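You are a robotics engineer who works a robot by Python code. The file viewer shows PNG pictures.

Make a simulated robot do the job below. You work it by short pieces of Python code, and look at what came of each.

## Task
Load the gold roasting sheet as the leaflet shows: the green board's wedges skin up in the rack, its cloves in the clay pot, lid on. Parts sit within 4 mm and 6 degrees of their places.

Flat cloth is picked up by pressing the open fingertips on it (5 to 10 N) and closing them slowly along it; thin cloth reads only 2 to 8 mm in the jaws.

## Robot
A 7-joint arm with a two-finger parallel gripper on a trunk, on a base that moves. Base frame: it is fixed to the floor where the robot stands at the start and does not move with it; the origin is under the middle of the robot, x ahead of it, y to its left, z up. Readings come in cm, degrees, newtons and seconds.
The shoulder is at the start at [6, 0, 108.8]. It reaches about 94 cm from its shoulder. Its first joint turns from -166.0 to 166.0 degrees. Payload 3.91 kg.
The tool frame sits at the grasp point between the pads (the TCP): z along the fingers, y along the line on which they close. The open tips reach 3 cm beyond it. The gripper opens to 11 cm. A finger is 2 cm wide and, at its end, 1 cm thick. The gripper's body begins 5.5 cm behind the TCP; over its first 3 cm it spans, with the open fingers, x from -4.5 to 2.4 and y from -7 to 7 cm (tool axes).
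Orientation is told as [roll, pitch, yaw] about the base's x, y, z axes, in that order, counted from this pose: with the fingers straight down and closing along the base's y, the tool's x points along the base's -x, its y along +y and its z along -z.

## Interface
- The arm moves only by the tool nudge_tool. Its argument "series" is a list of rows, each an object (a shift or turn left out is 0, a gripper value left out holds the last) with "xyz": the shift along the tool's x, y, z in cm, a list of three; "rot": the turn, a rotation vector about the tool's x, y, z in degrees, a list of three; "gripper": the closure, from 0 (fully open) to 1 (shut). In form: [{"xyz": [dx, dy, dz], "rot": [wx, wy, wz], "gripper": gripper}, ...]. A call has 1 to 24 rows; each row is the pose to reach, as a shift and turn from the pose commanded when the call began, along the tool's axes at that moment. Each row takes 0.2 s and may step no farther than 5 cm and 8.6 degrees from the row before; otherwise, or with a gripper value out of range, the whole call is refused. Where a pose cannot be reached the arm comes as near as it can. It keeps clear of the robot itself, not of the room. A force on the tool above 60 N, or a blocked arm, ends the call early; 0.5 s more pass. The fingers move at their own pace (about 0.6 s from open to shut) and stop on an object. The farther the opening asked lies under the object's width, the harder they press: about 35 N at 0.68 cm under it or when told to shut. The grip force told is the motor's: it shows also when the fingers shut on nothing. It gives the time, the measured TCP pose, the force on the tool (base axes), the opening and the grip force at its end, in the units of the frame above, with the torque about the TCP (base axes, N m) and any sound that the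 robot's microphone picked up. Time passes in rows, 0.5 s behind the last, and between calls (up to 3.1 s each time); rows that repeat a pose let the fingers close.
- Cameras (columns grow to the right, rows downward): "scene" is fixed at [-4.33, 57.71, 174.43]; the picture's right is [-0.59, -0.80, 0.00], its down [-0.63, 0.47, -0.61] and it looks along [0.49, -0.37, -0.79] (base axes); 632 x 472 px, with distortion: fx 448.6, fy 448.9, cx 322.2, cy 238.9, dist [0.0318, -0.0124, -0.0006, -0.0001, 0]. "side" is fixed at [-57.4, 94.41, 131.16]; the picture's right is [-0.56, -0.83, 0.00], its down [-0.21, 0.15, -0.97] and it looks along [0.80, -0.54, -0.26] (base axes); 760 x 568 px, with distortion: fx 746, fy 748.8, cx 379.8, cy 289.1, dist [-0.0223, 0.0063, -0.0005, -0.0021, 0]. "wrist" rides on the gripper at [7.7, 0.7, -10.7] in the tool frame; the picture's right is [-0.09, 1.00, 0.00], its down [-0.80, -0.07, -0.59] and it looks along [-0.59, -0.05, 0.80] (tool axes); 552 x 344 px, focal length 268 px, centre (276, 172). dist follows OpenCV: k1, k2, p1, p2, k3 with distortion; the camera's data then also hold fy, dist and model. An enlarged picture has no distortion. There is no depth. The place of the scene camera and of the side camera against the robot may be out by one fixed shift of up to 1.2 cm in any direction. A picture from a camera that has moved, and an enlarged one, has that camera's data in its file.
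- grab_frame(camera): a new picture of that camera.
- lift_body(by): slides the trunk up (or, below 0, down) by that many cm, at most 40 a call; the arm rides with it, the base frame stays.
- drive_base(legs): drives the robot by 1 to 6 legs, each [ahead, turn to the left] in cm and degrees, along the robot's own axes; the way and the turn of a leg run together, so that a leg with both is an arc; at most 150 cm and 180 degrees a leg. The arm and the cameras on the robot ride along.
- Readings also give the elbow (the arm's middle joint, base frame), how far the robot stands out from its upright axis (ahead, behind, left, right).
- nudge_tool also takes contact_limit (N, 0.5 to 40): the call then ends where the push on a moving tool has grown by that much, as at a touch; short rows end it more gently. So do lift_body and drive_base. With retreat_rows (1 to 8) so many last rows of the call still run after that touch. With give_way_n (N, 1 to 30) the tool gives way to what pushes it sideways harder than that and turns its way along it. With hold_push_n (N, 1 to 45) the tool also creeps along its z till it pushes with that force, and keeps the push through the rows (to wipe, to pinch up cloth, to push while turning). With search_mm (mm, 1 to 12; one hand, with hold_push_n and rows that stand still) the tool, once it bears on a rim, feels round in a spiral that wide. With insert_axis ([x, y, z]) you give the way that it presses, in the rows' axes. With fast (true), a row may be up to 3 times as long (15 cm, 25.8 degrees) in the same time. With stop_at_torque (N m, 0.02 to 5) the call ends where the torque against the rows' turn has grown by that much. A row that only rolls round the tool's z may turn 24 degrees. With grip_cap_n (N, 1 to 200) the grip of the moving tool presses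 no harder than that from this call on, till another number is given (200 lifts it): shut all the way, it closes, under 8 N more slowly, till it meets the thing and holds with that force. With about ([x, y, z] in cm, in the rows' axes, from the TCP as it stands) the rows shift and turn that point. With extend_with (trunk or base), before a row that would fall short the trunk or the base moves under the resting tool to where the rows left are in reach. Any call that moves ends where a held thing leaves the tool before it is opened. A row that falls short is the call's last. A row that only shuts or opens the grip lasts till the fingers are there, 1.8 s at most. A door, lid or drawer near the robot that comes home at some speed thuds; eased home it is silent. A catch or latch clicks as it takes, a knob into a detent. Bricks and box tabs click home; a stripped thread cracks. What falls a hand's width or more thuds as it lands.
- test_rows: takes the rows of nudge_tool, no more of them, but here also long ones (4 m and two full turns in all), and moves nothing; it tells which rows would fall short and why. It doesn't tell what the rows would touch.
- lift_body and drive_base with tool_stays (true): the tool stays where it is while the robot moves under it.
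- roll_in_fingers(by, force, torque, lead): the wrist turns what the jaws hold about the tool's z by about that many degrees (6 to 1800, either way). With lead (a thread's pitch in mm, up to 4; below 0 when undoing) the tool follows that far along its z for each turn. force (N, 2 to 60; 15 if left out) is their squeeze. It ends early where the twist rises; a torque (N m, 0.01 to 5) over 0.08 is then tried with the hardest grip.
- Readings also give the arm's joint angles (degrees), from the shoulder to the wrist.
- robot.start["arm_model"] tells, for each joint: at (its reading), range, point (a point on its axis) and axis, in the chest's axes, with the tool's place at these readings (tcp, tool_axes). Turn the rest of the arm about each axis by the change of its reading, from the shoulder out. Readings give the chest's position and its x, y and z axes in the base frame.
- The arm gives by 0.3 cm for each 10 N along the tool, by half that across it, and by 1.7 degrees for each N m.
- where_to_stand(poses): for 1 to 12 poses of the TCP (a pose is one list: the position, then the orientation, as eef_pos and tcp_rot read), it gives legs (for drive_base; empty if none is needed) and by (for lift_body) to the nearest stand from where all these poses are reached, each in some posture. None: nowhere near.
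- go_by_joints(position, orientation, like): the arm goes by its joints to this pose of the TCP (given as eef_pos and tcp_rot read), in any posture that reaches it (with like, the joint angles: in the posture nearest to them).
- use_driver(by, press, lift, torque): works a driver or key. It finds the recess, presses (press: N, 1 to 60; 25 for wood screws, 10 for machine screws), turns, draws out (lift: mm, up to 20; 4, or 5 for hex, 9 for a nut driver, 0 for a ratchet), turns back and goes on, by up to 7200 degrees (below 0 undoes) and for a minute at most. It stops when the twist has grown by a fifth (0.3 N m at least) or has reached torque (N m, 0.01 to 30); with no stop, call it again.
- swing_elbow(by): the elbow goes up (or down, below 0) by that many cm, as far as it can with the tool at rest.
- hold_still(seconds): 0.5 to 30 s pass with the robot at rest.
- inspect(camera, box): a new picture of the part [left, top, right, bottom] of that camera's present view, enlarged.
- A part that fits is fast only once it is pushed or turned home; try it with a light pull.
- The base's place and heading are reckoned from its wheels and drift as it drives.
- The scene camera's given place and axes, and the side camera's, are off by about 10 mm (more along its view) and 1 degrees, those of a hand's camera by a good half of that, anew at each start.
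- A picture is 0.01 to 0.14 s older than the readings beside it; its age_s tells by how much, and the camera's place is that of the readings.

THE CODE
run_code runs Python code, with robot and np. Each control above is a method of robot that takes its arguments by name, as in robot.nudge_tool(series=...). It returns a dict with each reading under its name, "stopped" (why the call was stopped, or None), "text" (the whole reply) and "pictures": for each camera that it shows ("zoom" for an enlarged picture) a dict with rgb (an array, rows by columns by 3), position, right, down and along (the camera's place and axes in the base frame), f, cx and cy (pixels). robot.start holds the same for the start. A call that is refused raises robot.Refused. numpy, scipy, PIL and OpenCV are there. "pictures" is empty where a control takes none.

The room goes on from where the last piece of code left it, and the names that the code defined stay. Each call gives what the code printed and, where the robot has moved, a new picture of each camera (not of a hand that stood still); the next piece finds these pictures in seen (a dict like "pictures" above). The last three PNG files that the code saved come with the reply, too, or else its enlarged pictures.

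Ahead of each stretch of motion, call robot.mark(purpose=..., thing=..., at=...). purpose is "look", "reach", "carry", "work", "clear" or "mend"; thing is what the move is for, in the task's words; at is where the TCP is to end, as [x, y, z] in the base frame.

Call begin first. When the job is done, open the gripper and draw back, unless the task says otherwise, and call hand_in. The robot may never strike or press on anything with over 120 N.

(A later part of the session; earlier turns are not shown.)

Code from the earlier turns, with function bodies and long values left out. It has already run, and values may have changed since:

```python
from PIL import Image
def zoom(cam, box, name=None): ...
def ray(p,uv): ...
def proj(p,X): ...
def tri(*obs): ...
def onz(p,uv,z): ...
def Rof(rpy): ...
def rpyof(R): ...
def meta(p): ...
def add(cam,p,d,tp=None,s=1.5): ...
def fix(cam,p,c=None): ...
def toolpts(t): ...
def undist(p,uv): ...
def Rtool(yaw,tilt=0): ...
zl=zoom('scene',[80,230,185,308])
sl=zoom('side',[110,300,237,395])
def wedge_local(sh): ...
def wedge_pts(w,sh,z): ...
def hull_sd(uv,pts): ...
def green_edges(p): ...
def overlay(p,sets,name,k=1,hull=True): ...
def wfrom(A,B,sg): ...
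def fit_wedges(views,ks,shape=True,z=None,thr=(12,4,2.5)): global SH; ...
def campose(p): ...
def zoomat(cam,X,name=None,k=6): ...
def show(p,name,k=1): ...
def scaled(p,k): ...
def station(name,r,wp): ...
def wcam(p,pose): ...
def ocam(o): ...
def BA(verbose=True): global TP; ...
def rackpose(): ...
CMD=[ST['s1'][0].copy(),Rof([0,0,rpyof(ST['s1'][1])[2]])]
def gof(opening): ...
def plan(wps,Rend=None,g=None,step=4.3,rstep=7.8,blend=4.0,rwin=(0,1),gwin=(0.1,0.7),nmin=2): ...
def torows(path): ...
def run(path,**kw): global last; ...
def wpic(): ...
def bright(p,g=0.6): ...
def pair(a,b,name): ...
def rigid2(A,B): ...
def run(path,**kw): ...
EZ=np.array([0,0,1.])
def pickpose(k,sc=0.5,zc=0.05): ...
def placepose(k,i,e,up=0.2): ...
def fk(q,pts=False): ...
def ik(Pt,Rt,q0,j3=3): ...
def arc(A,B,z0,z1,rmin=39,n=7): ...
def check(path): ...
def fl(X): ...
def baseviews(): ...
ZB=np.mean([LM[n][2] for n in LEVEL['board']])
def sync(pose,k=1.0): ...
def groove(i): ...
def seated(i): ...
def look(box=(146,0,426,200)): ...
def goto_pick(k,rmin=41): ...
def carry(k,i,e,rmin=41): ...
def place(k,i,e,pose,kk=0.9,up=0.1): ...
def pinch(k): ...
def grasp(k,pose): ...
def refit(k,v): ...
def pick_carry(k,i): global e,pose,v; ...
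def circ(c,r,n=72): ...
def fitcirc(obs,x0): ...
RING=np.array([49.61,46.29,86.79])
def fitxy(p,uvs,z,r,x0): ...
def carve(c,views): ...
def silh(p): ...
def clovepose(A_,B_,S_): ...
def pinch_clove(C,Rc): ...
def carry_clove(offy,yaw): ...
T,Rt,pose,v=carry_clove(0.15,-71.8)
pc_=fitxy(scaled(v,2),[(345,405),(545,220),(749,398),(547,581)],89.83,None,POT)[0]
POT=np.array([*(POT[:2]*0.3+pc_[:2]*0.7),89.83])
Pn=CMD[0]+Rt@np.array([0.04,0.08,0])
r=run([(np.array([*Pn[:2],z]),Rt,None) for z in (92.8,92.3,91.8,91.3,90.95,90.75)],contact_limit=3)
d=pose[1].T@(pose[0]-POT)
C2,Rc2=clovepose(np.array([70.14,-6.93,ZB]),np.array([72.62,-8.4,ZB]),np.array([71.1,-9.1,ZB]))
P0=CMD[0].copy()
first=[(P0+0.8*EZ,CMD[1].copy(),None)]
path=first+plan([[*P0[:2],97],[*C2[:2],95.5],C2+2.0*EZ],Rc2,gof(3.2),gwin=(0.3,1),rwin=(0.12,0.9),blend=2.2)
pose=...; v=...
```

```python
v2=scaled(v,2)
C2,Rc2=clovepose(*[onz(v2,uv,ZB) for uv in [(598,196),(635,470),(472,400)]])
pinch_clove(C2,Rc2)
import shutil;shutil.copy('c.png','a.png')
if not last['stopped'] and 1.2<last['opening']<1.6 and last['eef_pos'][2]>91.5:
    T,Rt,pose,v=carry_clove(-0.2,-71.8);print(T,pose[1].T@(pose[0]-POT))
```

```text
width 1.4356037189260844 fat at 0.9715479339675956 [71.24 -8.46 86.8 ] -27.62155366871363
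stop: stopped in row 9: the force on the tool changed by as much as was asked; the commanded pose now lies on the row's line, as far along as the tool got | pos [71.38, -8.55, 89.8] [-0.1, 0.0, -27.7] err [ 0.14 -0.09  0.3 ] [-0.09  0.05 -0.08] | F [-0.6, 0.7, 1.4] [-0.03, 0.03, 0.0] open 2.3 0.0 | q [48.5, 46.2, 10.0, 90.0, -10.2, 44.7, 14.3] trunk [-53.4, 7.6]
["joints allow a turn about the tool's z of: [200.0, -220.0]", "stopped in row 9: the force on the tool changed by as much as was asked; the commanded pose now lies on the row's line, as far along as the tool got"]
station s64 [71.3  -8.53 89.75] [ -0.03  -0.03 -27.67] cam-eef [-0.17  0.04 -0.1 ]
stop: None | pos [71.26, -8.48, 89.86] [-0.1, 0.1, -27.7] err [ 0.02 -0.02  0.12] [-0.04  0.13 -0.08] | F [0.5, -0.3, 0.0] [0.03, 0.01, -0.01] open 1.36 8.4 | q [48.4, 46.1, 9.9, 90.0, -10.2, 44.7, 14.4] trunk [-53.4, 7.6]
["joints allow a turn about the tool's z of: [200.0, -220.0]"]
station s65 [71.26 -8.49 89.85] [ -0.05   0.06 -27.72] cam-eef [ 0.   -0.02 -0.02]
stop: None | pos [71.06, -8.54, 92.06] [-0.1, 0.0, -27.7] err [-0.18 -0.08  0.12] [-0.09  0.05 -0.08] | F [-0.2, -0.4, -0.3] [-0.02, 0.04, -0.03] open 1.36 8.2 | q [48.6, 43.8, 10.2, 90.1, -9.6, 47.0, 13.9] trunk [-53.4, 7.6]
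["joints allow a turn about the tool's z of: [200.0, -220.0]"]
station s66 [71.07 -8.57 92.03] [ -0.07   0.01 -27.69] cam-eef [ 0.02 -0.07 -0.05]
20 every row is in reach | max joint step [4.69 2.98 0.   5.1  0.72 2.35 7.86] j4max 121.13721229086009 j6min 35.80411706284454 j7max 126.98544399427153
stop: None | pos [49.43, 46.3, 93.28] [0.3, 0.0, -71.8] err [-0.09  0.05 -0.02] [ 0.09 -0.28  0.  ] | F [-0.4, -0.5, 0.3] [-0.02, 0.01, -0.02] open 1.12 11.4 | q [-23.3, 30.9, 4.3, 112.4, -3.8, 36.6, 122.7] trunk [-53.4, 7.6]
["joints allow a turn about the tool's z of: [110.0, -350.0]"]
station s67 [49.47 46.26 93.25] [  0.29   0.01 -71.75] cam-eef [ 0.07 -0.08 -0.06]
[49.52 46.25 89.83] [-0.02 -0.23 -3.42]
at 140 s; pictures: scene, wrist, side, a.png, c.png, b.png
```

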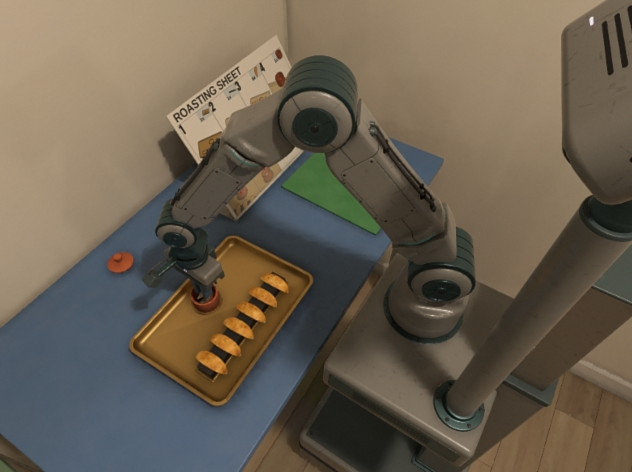

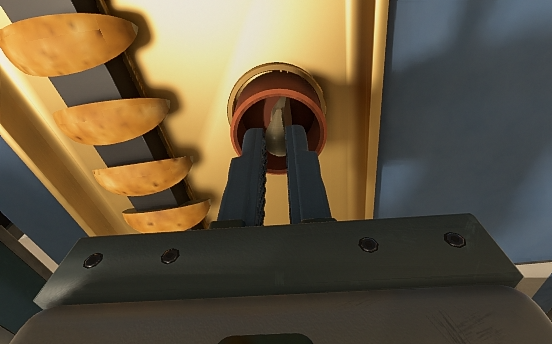

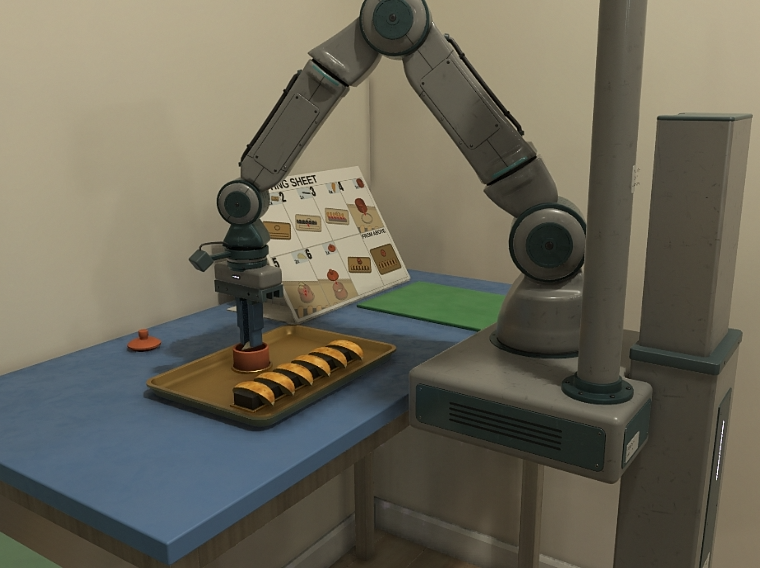

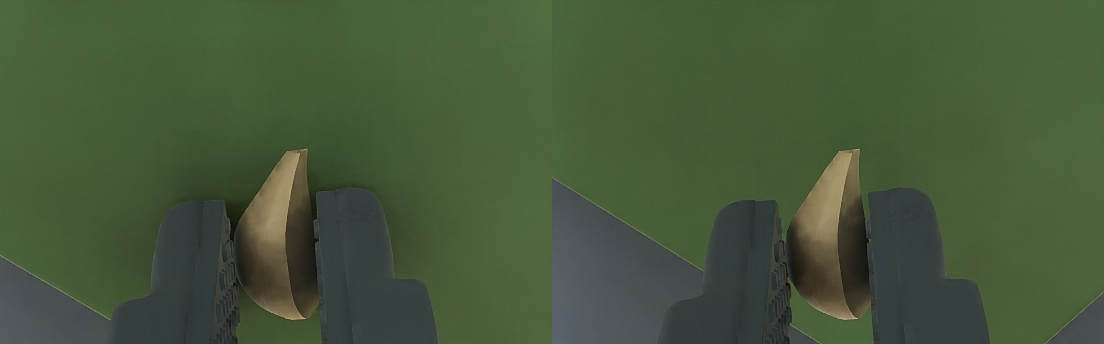

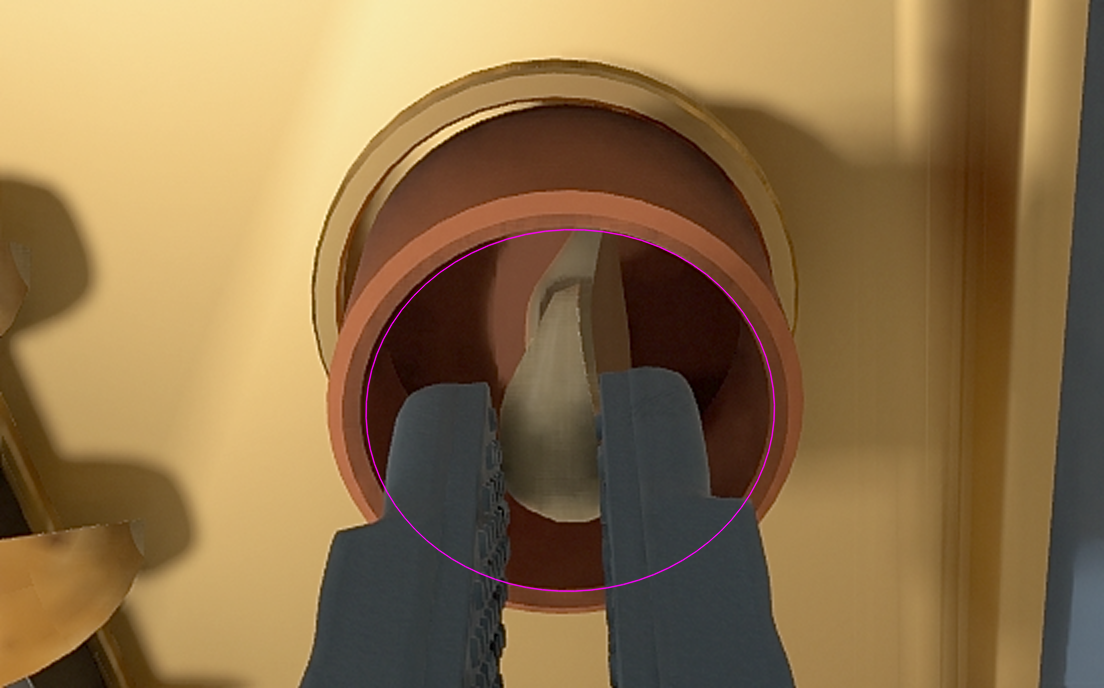

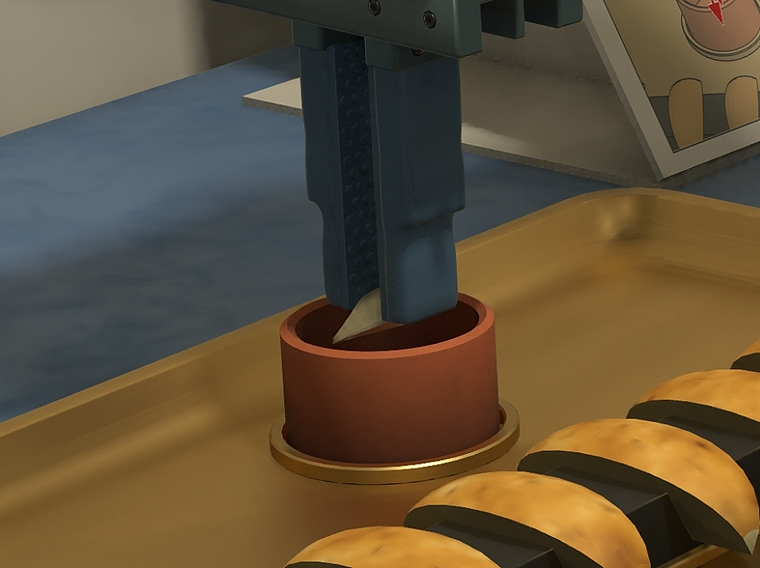

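```python
Pn=CMD[0]+Rt@np.array([0.0,-0.12,0])
robot.mark(purpose='carry',thing='clove',at=[float(Pn[0]),float(Pn[1]),91.9])
r=run([(np.array([*Pn[:2],z]),Rt,None) for z in (92.95,92.5,92.1,91.9)],contact_limit=3)
pose,v=look((186,50,366,190));d=pose[1].T@(pose[0]-POT);print(d)
if np.hypot(abs(d[0])+1,abs(d[1]+0.06)+1.83)<2.52:
    robot.mark(purpose='clear',thing='clove',at=fl(CMD[0]))
    run([(CMD[0].copy(),CMD[1].copy(),gof(1.65))])
    pose,vb=look((186,50,366,190));pair(bright(v,.6),bright(vb,.6),'c.png')
else: show(v,'c.png',2)
zoomat('side',POT+EZ,'b.png')
zlf,slf=fix('scene',zl),fix('side',sl)
print('knob top',tri((zlf,(983-760,156)),(slf,(198,180))))
print('lid rim',fitcirc([(zlf,[(923-760,207),(1081-760,178),(1020-760,133)]),(slf,[(104,272),(305,245)])],[70.5,57.5,86.9,2.9]))
K=np.array([70.54,57.53,0])
def hat(p,uv,K):
    o,d=ray(p,uv);t=((K[:2]-o[:2])@d[:2])/(d[:2]@d[:2]);X=o+t*d;return X[2],np.linalg.norm(X[:2]-K[:2])
print([hat(slf,uv,K) for uv in [(198,180),(169,190),(228,185),(172,217),(177,228),(226,224),(104,272),(105,283),(130,297),(286,274)]])
```

```text
stop: None | pos [49.41, 46.3, 91.97] [0.3, 0.0, -71.7] err [0.01 0.09 0.07] [ 0.09 -0.28  0.1 ] | F [-0.6, -0.2, 0.1] [-0.02, 0.01, -0.04] open 1.12 11.7 | q [-23.6, 32.3, 4.0, 112.8, -3.9, 34.7, 122.8] trunk [-53.4, 7.6]
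["joints allow a turn about the tool's z of: [110.0, -350.0]"]
station s68 [49.39 46.28 91.99] [  0.24  -0.01 -71.69] cam-eef [-0.03 -0.04  0.03]
[ 0.02 -0.3  -2.16]
stop: None | pos [49.43, 46.32, 92.0] [0.3, 0.0, -71.7] err [0.03 0.11 0.1 ] [ 0.09 -0.28  0.1 ] | F [-0.2, -0.2, 0.4] [0.0, -0.02, 0.0] open 1.62 0.1 | q [-23.6, 32.3, 4.0, 112.8, -3.9, 34.8, 122.8] trunk [-53.4, 7.6]
['mean force: [-0.03, -0.04, 0.08]', "joints allow a turn about the tool's z of: [110.0, -350.0]"]
station s69 [49.41 46.3  92.02] [  0.24  -0.01 -71.69] cam-eef [-0.03 -0.04  0.03]
knob top (array([70.72, 57.48, 89.26]), [0.02999952335253001, 0.02999952335253057])
lid rim (array([70.68, 57.52, 86.83,  2.92]), np.float64(0.01837135792187448))
[(np.float64(89.32276093900145), np.float64(0.02510414864492215)), (np.float64(89.10719023122081), np.float64(0.869479670198676)), (np.float64(89.07339325227265), np.float64(0.8103532855985105)), (np.float64(88.26062477115349), np.float64(0.8590040509505651)), (np.float64(87.9021108157656), np.float64(0.748186352534345)), (np.float64(87.86514177937175), np.float64(0.6496599816243463)), (np.float64(86.79635814023851), np.float64(2.921237429143674)), (np.float64(86.45126069487499), np.float64(2.9245863515636774)), (np.float64(85.92166032111615), np.float64(2.263311056106709)), (np.float64(86.1063774989172), np.float64(2.2310283066597645))]
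at 142 s; pictures: scene, wrist, side, c.png, b.png
```

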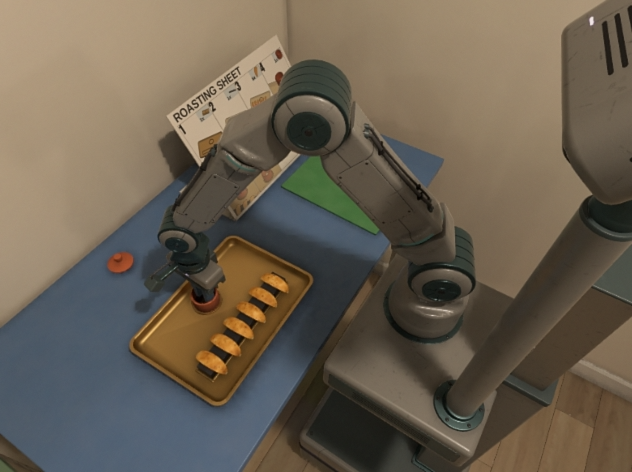

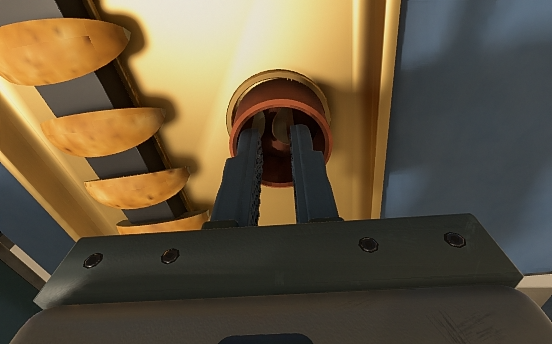

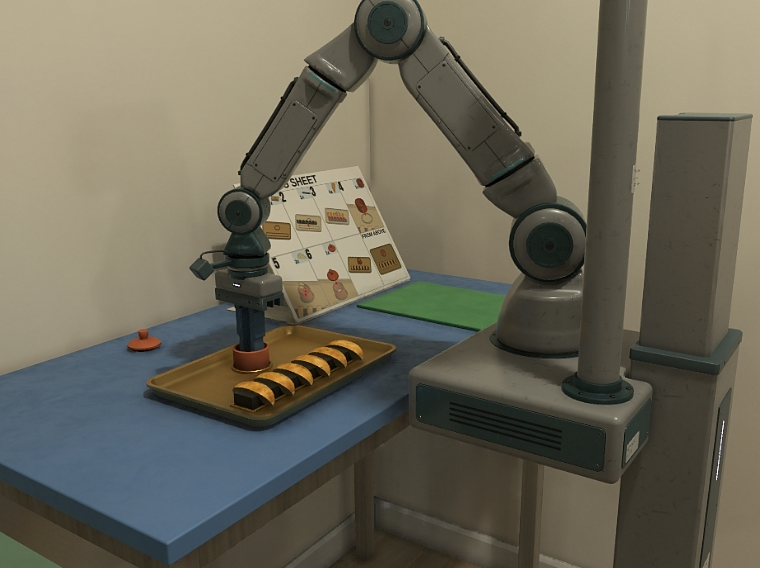

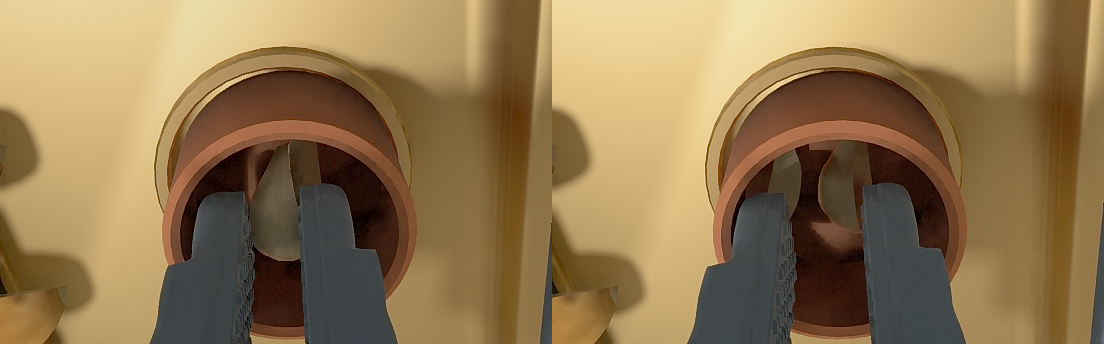

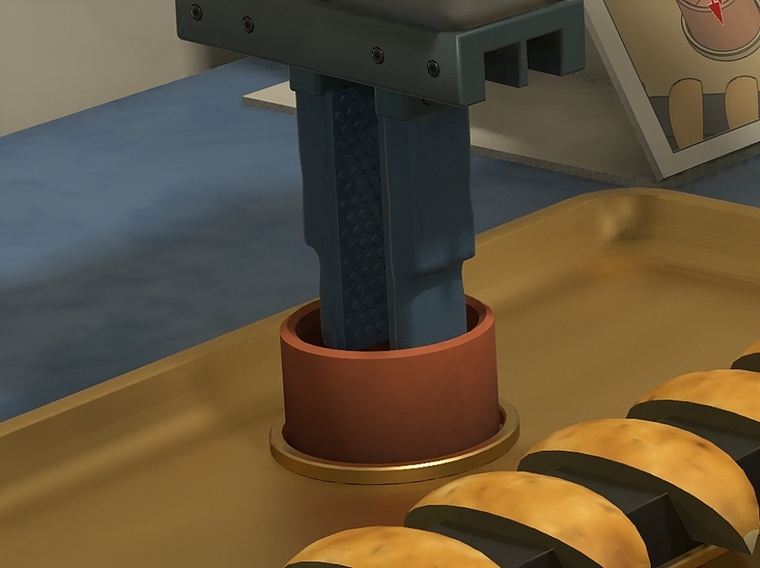

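```python
U=np.array([.930,.368,0])
print('back edge u',[onz(slf,uv,86.0)@U for uv in [(0,241),(640,46)]],[onz(zlf,uv,86.0)@U for uv in [(2,181),(215,1)]],'lid u',np.array([70.66,57.5,0])@U)
LID=np.array([70.66,57.5,86.83]);Rl=Rtool(-10)
path=plan([[*CMD[0][:2],96.2],[*LID[:2],95.8],[*LID[:2],92.9]],Rl,gof(3.4),gwin=(0.35,1),rwin=(0.12,0.9),blend=1.8,step=3.5)
check(path);print(ik(*path[-1][:2],np.array(last['joint angles'])))
print(robot.test_rows(series=torows(path+[(np.array([*LID[:2],90.8]),Rl,None)]))['text'])
```

```text
back edge u [np.float64(95.64709016594493), np.float64(94.72878931792542)] [np.float64(95.90067291260485), np.float64(95.8067384829957)] lid u 86.8738
12 every row is in reach | max joint step [ 0.92  5.27  0.   10.45  0.47  5.17  8.43] j4max 112.8 j6min 34.8 j7max 122.8
[-19.01  63.36   3.    47.88  -2.87  68.81  52.23]
every row is in reach
at 142 s; pictures: scene, wrist, side
```

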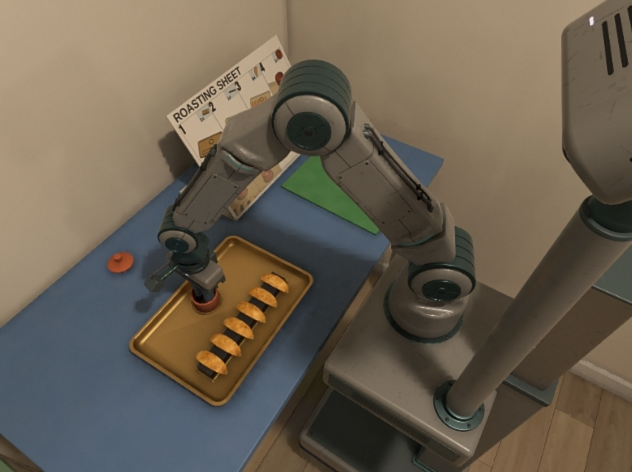

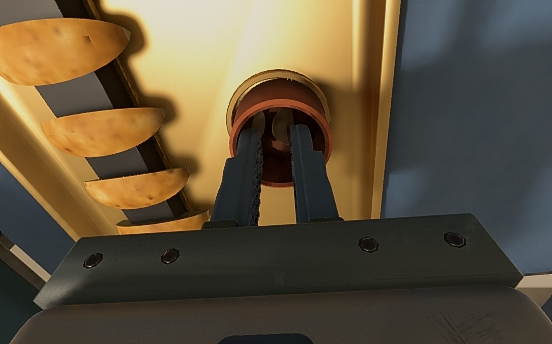

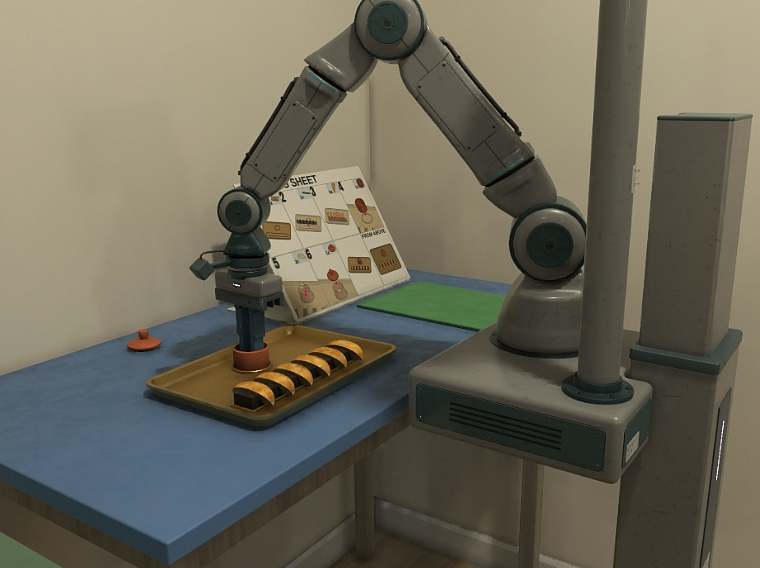

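```python
sync(pose,0.5);Rl=Rtool(0)
robot.mark(purpose='reach',thing='lid',at=[70.66,57.5,90.85])
path=plan([[*CMD[0][:2],96.2],[*LID[:2],95.8],[*LID[:2],92.9]],Rl,gof(3.4),gwin=(0.35,1),rwin=(0.1,0.92),blend=1.8,step=3.5)
if check(path):
    run(path);pose,v=look((186,50,366,190));overlay(bright(v,.8),[circ(LID,2.92),circ([*LID[:2],89.15],0.85)],'c.png',2)
    s=zoomat('side',LID+4*EZ,'b.png');zP=zoomat('scene',RING+EZ,'a.png')
```

```text
13 every row is in reach | max joint step [0.84 4.9  0.   9.68 0.45 4.79 8.37] j4max 112.8 j6min 34.8 j7max 122.8
stop: None | pos [70.55, 57.37, 92.78] [-0.3, 0.3, 0.1] err [-0.11 -0.13 -0.12] [-0.3  0.3  0.1] | F [0.5, -0.2, -0.4] [0.05, -0.02, 0.01] open 3.43 0.0 | q [-12.9, 64.7, 19.0, 47.4, -18.2, 70.5, 48.5] trunk [-53.4, 7.6]
["joints allow a turn about the tool's z of: [140.0, -230.0]"]
station s70 [70.56 57.36 92.74] [-0.28  0.3   0.1 ] cam-eef [ 0.02 -0.01 -0.09]
at 145 s; pictures: scene, wrist, side, c.png, b.png, a.png
```

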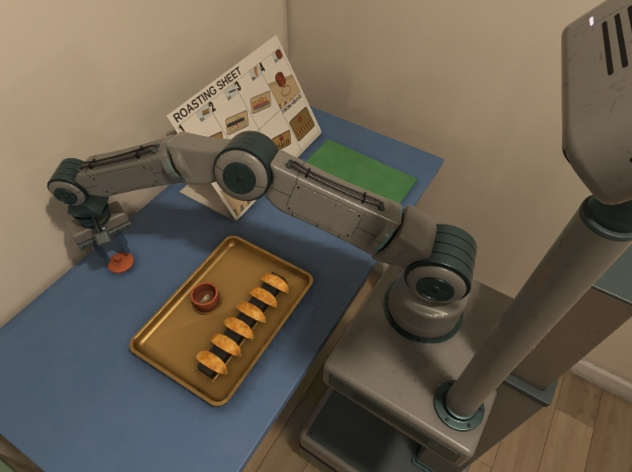

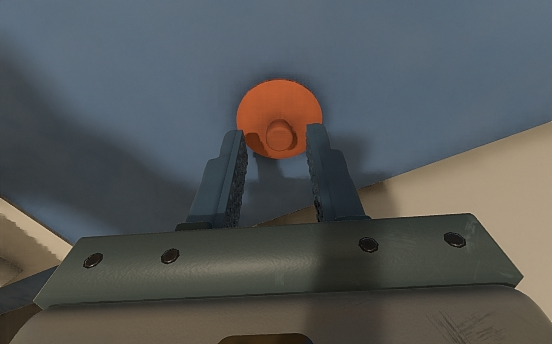

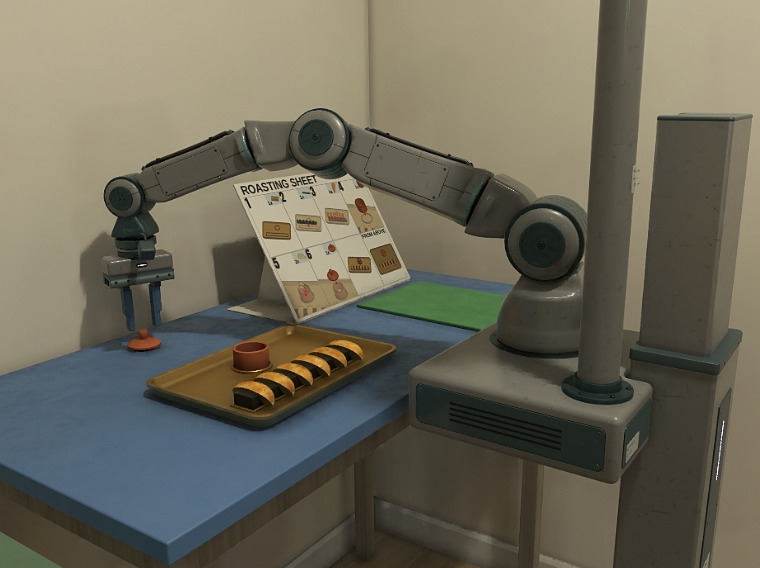

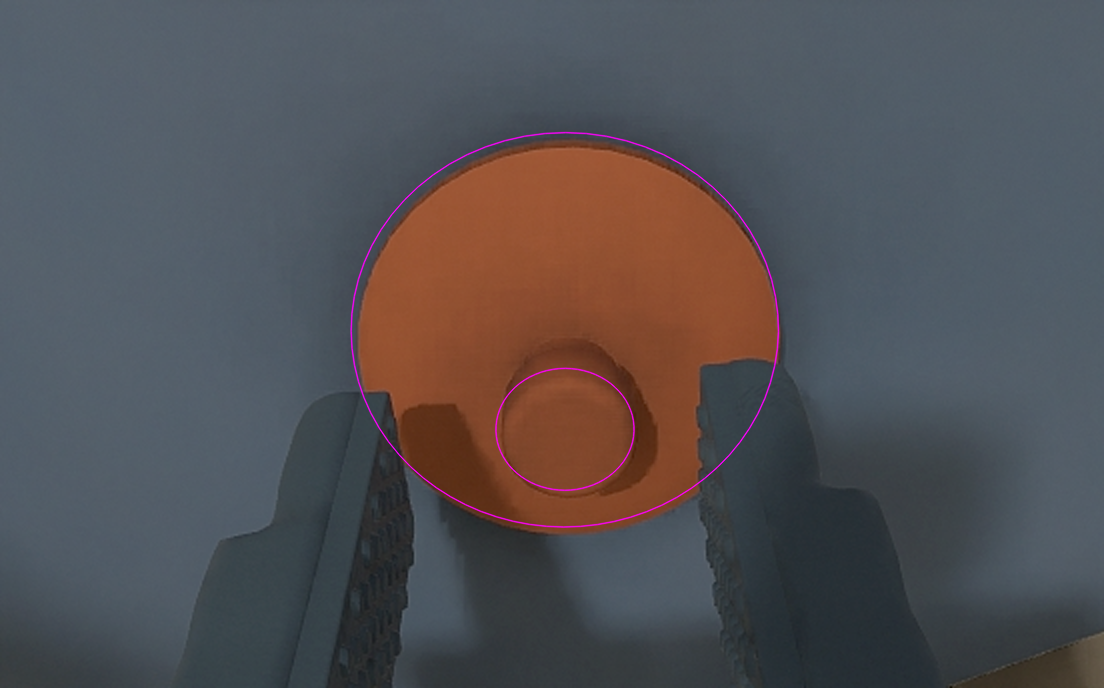

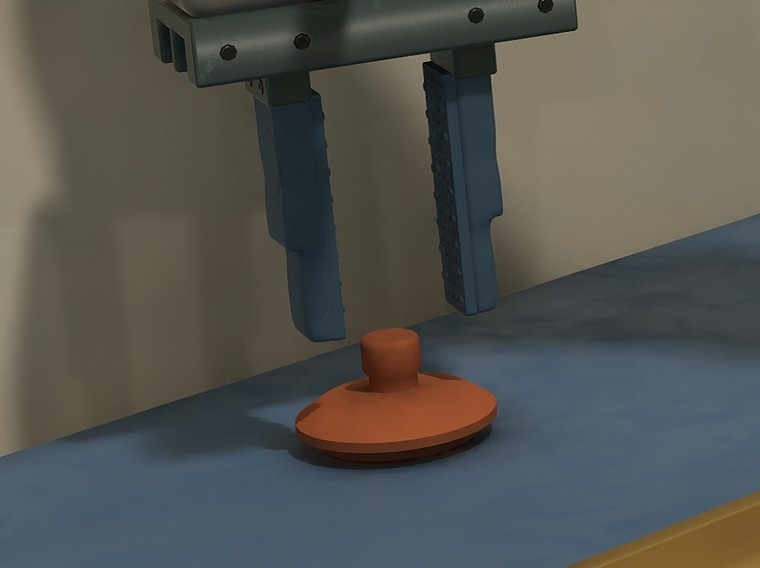

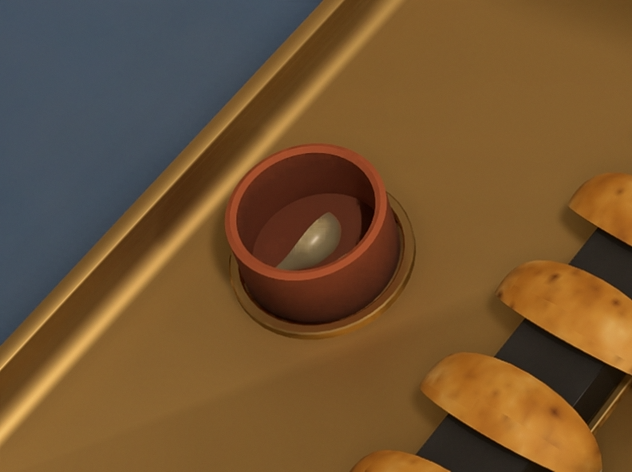

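```python
lc=fitxy(scaled(v,2),[(358,340),(570,147),(779,335),(570,534)],86.8,None,LID)[0];print(lc)
LID=np.array([lc[0],lc[1],86.8]);sync(pose,0.5)
robot.mark(purpose='reach',thing='lid',at=[float(lc[0]),float(lc[1]),90.85])
path=[(np.array([*LID[:2],z]),Rl,gof(2.8)) for z in (92.3,91.6,91.05,90.85,90.85)]+[(np.array([*LID[:2],90.85]),Rl,1.0)]
r=run(path,grip_cap_n=22);pg,vg=look((186,70,366,210))
if 1.4<r['opening']<1.95 and r['gripper_force']>12:
    POT=np.array([49.68,46.31,89.83])
    robot.mark(purpose='carry',thing='lid',at=[49.68,46.31,94.2])
    P0=CMD[0].copy();first=[(P0+0.3*EZ,Rl,None),(P0+0.9*EZ,Rl,None)];CMD[0]=P0+0.9*EZ
    path=first+plan([[*P0[:2],96.5],[*POT[:2],98.2],[*POT[:2],95.5]],Rl,step=3,blend=1.6);CMD[0]=P0
    run(path);pose,v=look((186,70,366,210));pair(vg,v,'a.png');show(v,'c.png',2)
    s=zoomat('side',POT+2*EZ);z=zoomat('scene',POT)
    Image.fromarray(np.hstack([s['rgb'],np.pad(z['rgb'],((0,96),(0,0),(0,0)))])).save('b.png')
```

```text
[70.83 57.54  2.9 ]
stop: None | pos [70.97, 57.6, 90.96] [0.1, 0.0, 0.0] err [0.14 0.06 0.11] [0.1 0.  0. ] | F [0.5, -1.0, 0.4] [0.03, -0.01, 0.03] open 1.58 20.1 | q [-12.9, 66.5, 18.7, 46.8, -18.3, 68.8, 48.2] trunk [-53.4, 7.6]
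['mean force: [-0.01, 0.26, 0.38]', "joints allow a turn about the tool's z of: [140.0, -230.0]"]
station s71 [70.99 57.58 90.92] [0.08 0.   0.01] cam-eef [ 0.05 -0.05 -0.08]
stop: None | pos [49.67, 46.22, 95.34] [0.1, 0.0, 0.0] err [-0.01 -0.09 -0.16] [0.1 0.  0. ] | F [0.1, -0.1, 0.0] [-0.02, -0.01, -0.01] open 1.58 20.3 | q [-8.5, 30.6, 22.6, 111.5, -17.2, 41.0, 62.2] trunk [-53.4, 7.6]
["joints allow a turn about the tool's z of: [180.0, -270.0]"]
station s72 [49.66 46.24 95.31] [0.17 0.   0.1 ] cam-eef [-0.02  0.04 -0.06]
at 150 s; pictures: scene, wrist, side, a.png, c.png, b.png
```

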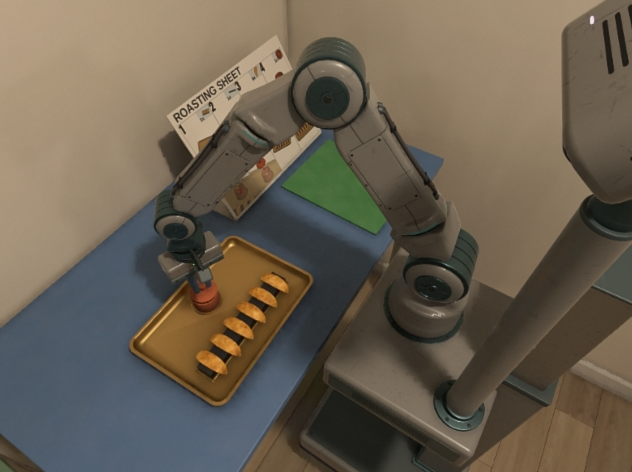

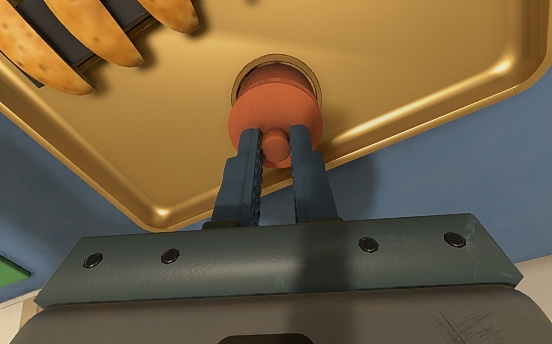

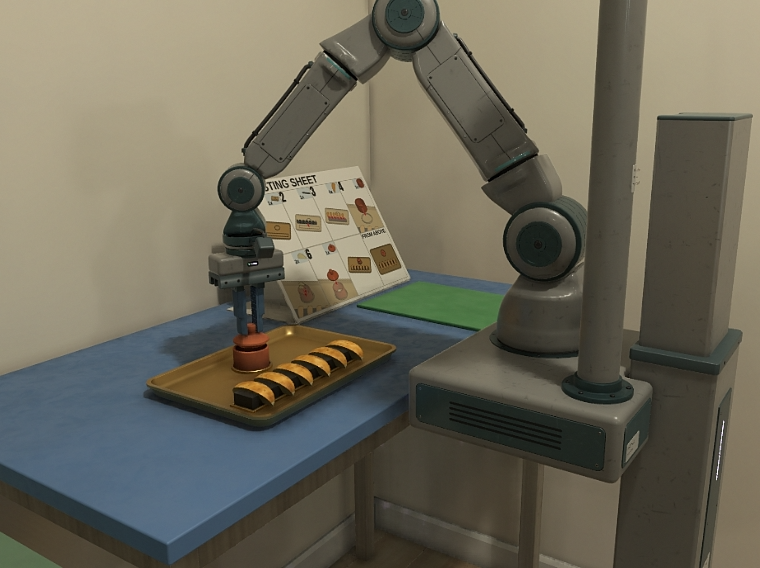

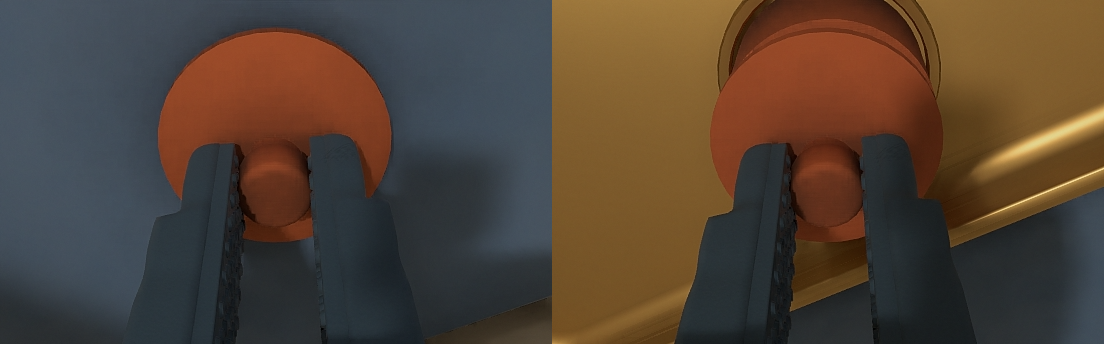

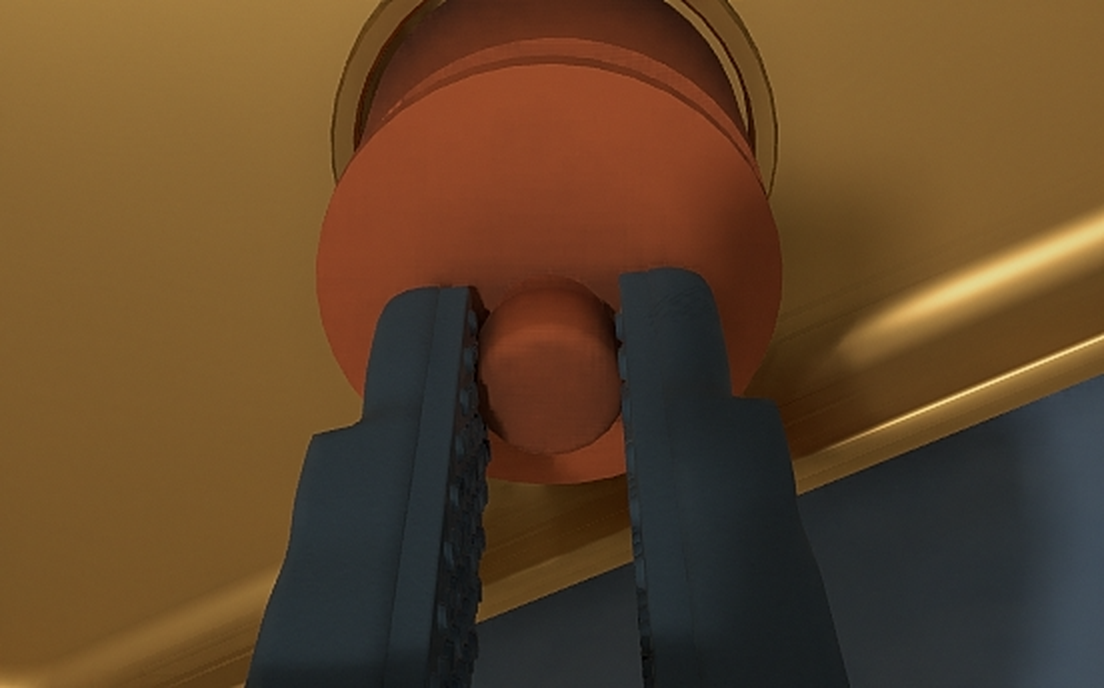

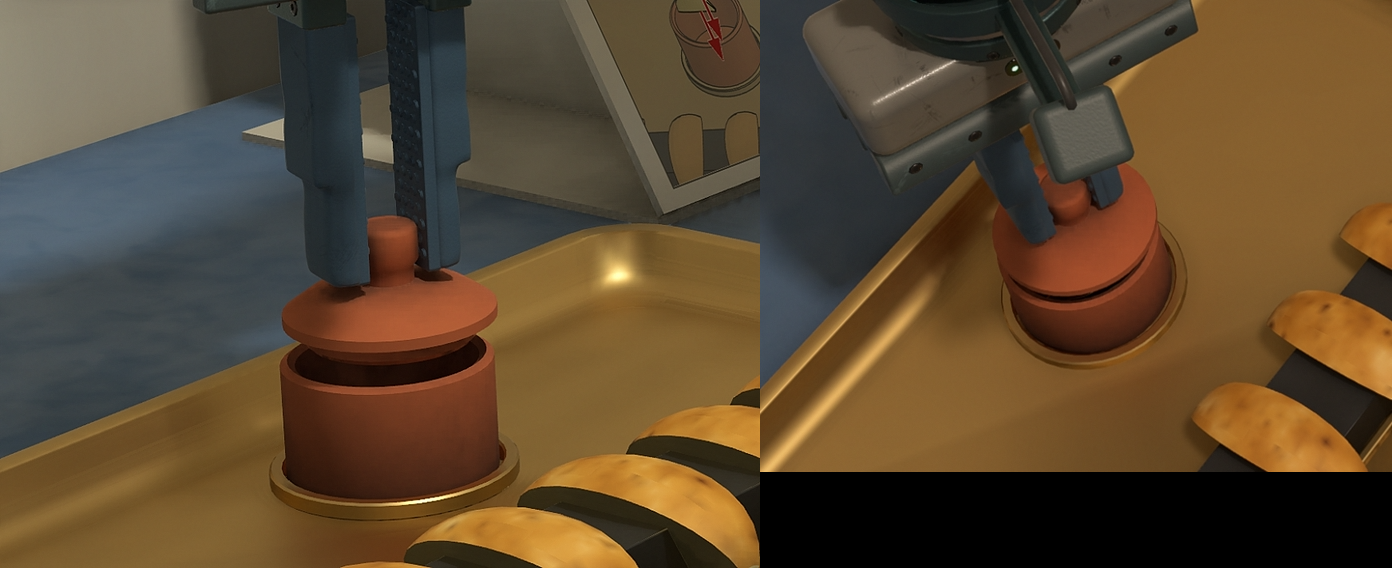

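```python
v2=scaled(v,2);zl_=pose[0][2]-(pg[0][2]-86.8)
print('lid wrist',fitxy(v2,[(316,275),(550,65),(782,268),(555,484)],zl_,None,POT),zl_)
lf=fitcirc([(v2,[(316,275),(550,65),(782,268),(555,484)]),(fix('side',s),[(282,314),(497,301),(370,343)]),(fix('scene',z),[(993-760,233),(1157-760,212),(1065-760,291)])],[49.6,46.2,91.2,2.9]);print('lid all',lf)
pf=fitcirc([(v2,[(550,38),(450,60),(660,62)]),(fix('side',s),[(280,367),(494,351),(365,396)]),(fix('scene',zP),[(225,219),(315,144),(387,200),(295,280)])],[49.6,46.2,89.8,2.9]);print('pot all',pf)
print('tool',pose[0],'lid - pot',lf[0]-pf[0])
```

```text
lid wrist (array([49.55, 46.23,  2.9 ]), np.float64(0.0028212497725145407)) 91.18905649336331
lid all (array([49.51, 46.21, 91.28,  2.88]), np.float64(0.024567279048215606))
pot all (array([49.7 , 46.27, 89.75,  2.9 ]), np.float64(0.023547569795096385))
tool [49.66 46.24 95.31] lid - pot [-0.19 -0.07  1.53 -0.01]
at 150 s; pictures: none, as the robot has not moved
```

```python
Pn=CMD[0]+[0.11,0.05,0]
robot.mark(purpose='carry',thing='lid',at=[49.8,46.3,94.2])
r=run([(Pn-dz*EZ,Rl,None) for dz in (0.25,0.55,0.85,1.05,1.2,1.35,1.5,1.6)],contact_limit=6)
pose,v=look((186,40,366,180));show(v,'c.png',2)
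s=zoomat('side',POT+0*EZ);z=zoomat('scene',POT)
Image.fromarray(np.hstack([s['rgb'],np.pad(z['rgb'],((0,96),(0,0),(0,0)))])).save('b.png')
```

```text
stop: None | pos [50.01, 46.35, 94.17] [0.2, -0.1, 0.1] err [ 0.22 -0.01  0.27] [ 0.2 -0.1  0.1] | F [0.9, 0.1, 5.0] [-0.03, 0.01, 0.03] open 1.58 20.0 | q [-9.1, 32.1, 21.8, 111.7, -18.0, 39.3, 62.7] trunk [-53.4, 7.6]
["joints allow a turn about the tool's z of: [180.0, -270.0]"]
station s73 [49.96 46.3  94.1 ] [ 0.23 -0.14  0.11] cam-eef [-0.09 -0.11 -0.14]
at 152 s; pictures: scene, wrist, side, c.png, b.png
```

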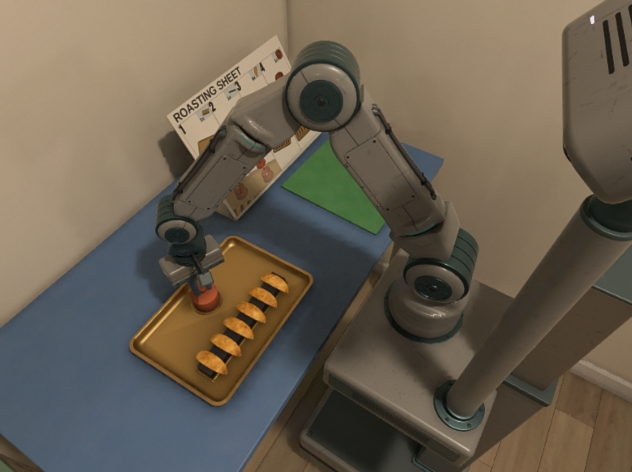

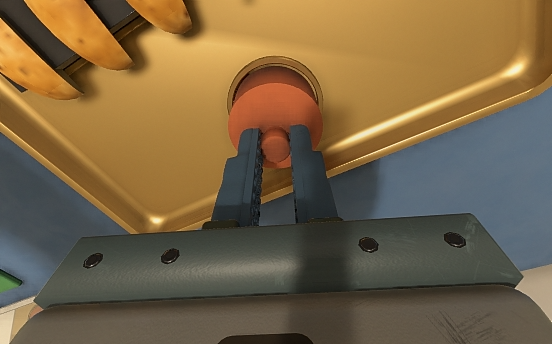

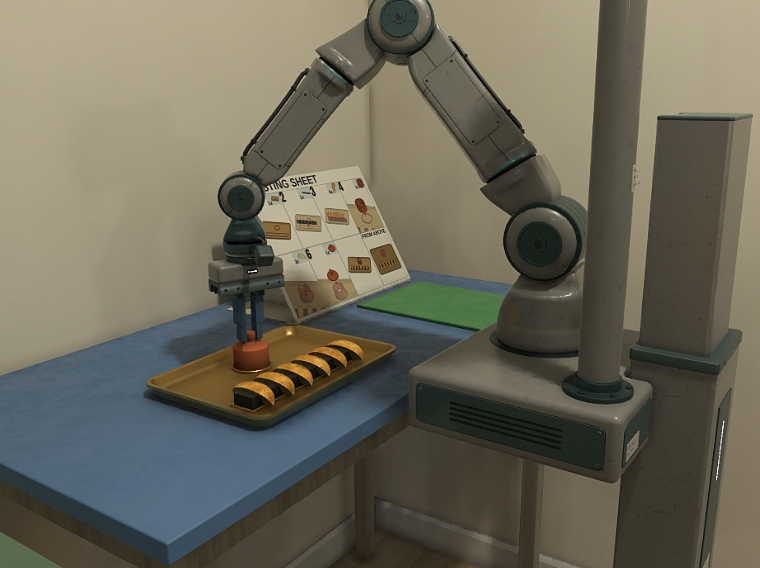

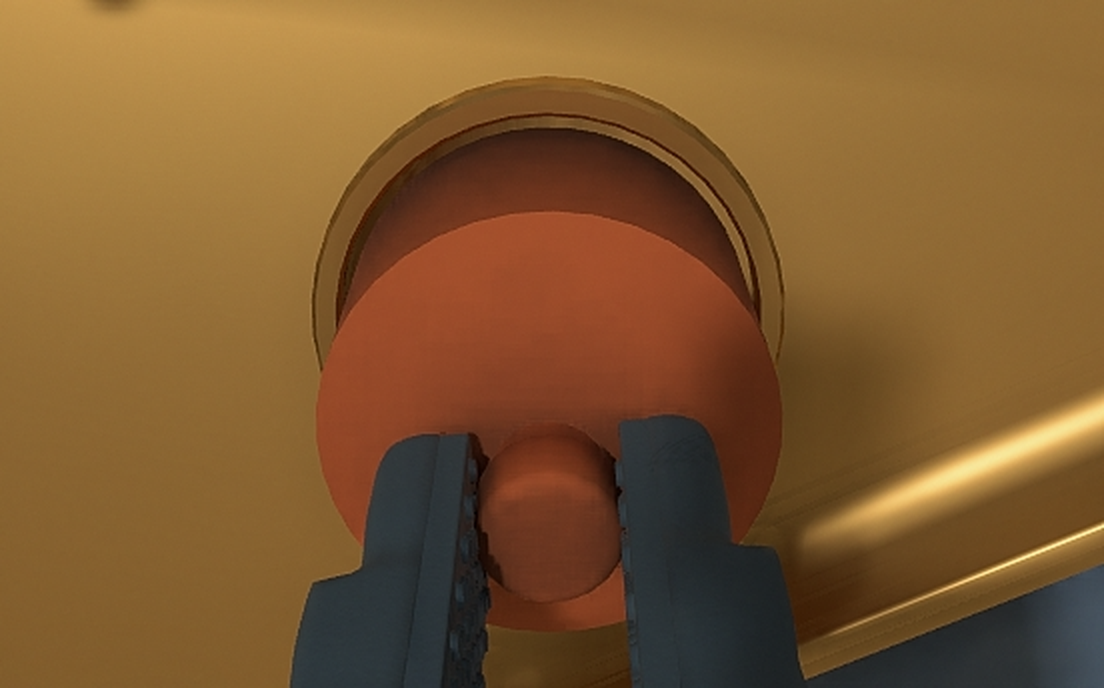

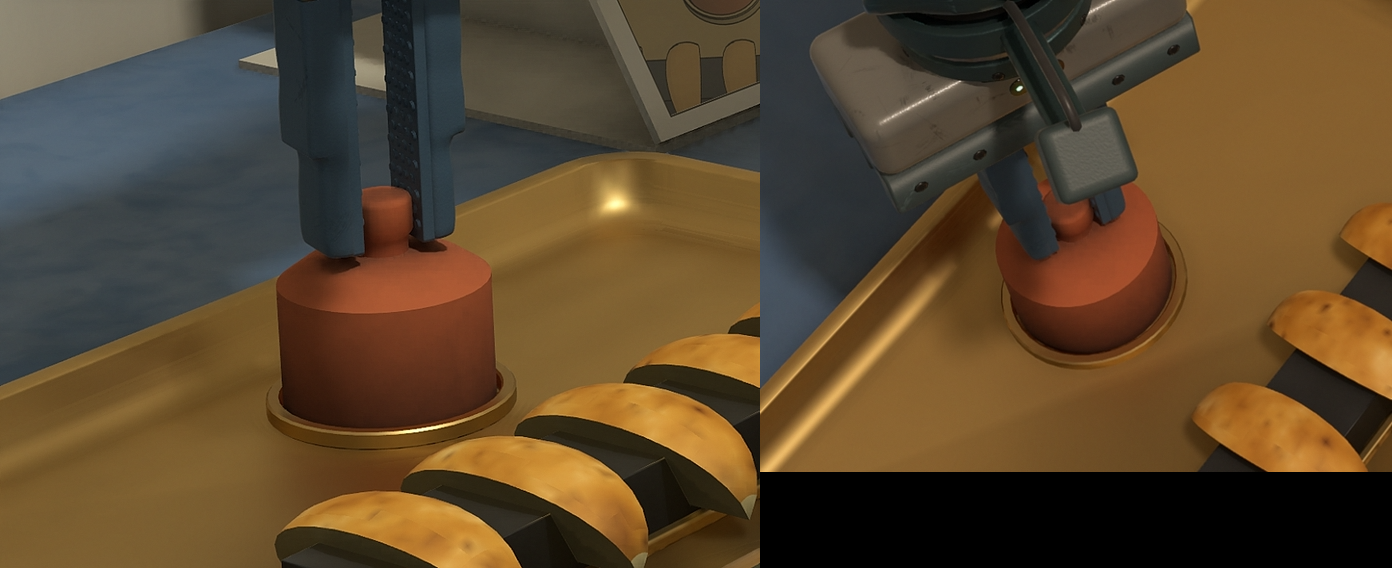

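```python
robot.mark(purpose='clear',thing='lid',at=[float(CMD[0][0]),float(CMD[0][1]),110])
path=[(CMD[0].copy(),Rl,gof(3.6))]+plan([[*CMD[0][:2],110]],Rl,0.0,gwin=(0.25,1),step=3.5)
r=run(path)
pose,v=look((0,0,552,344))
s=fix('side',zoom('side',[215,305,385,425]));z=fix('scene',zoom('scene',[150,255,320,390]))
sets=[seated(j) for j in range(6)]
overlay(s,sets,'a.png',2);overlay(z,sets,'b.png',2)
zoomat('side',POT,'c.png');
```

```text
stop: None | pos [49.83, 46.3, 109.96] [0.2, -0.1, 0.1] err [ 0.04 -0.06 -0.04] [ 0.2 -0.1  0.1] | F [0.5, 0.1, 0.2] [-0.03, 0.02, 0.02] open 10.93 0.0 | q [-5.5, 18.1, 25.8, 102.4, -8.8, 61.2, 55.2] trunk [-53.5, 7.5]
["joints allow a turn about the tool's z of: [120.0, -270.0]"]
station s74 [ 49.8   46.32 110.01] [ 0.16 -0.15  0.13] cam-eef [-0.05  0.04  0.09]
at 155 s; pictures: scene, wrist, side, a.png, b.png, c.png
```

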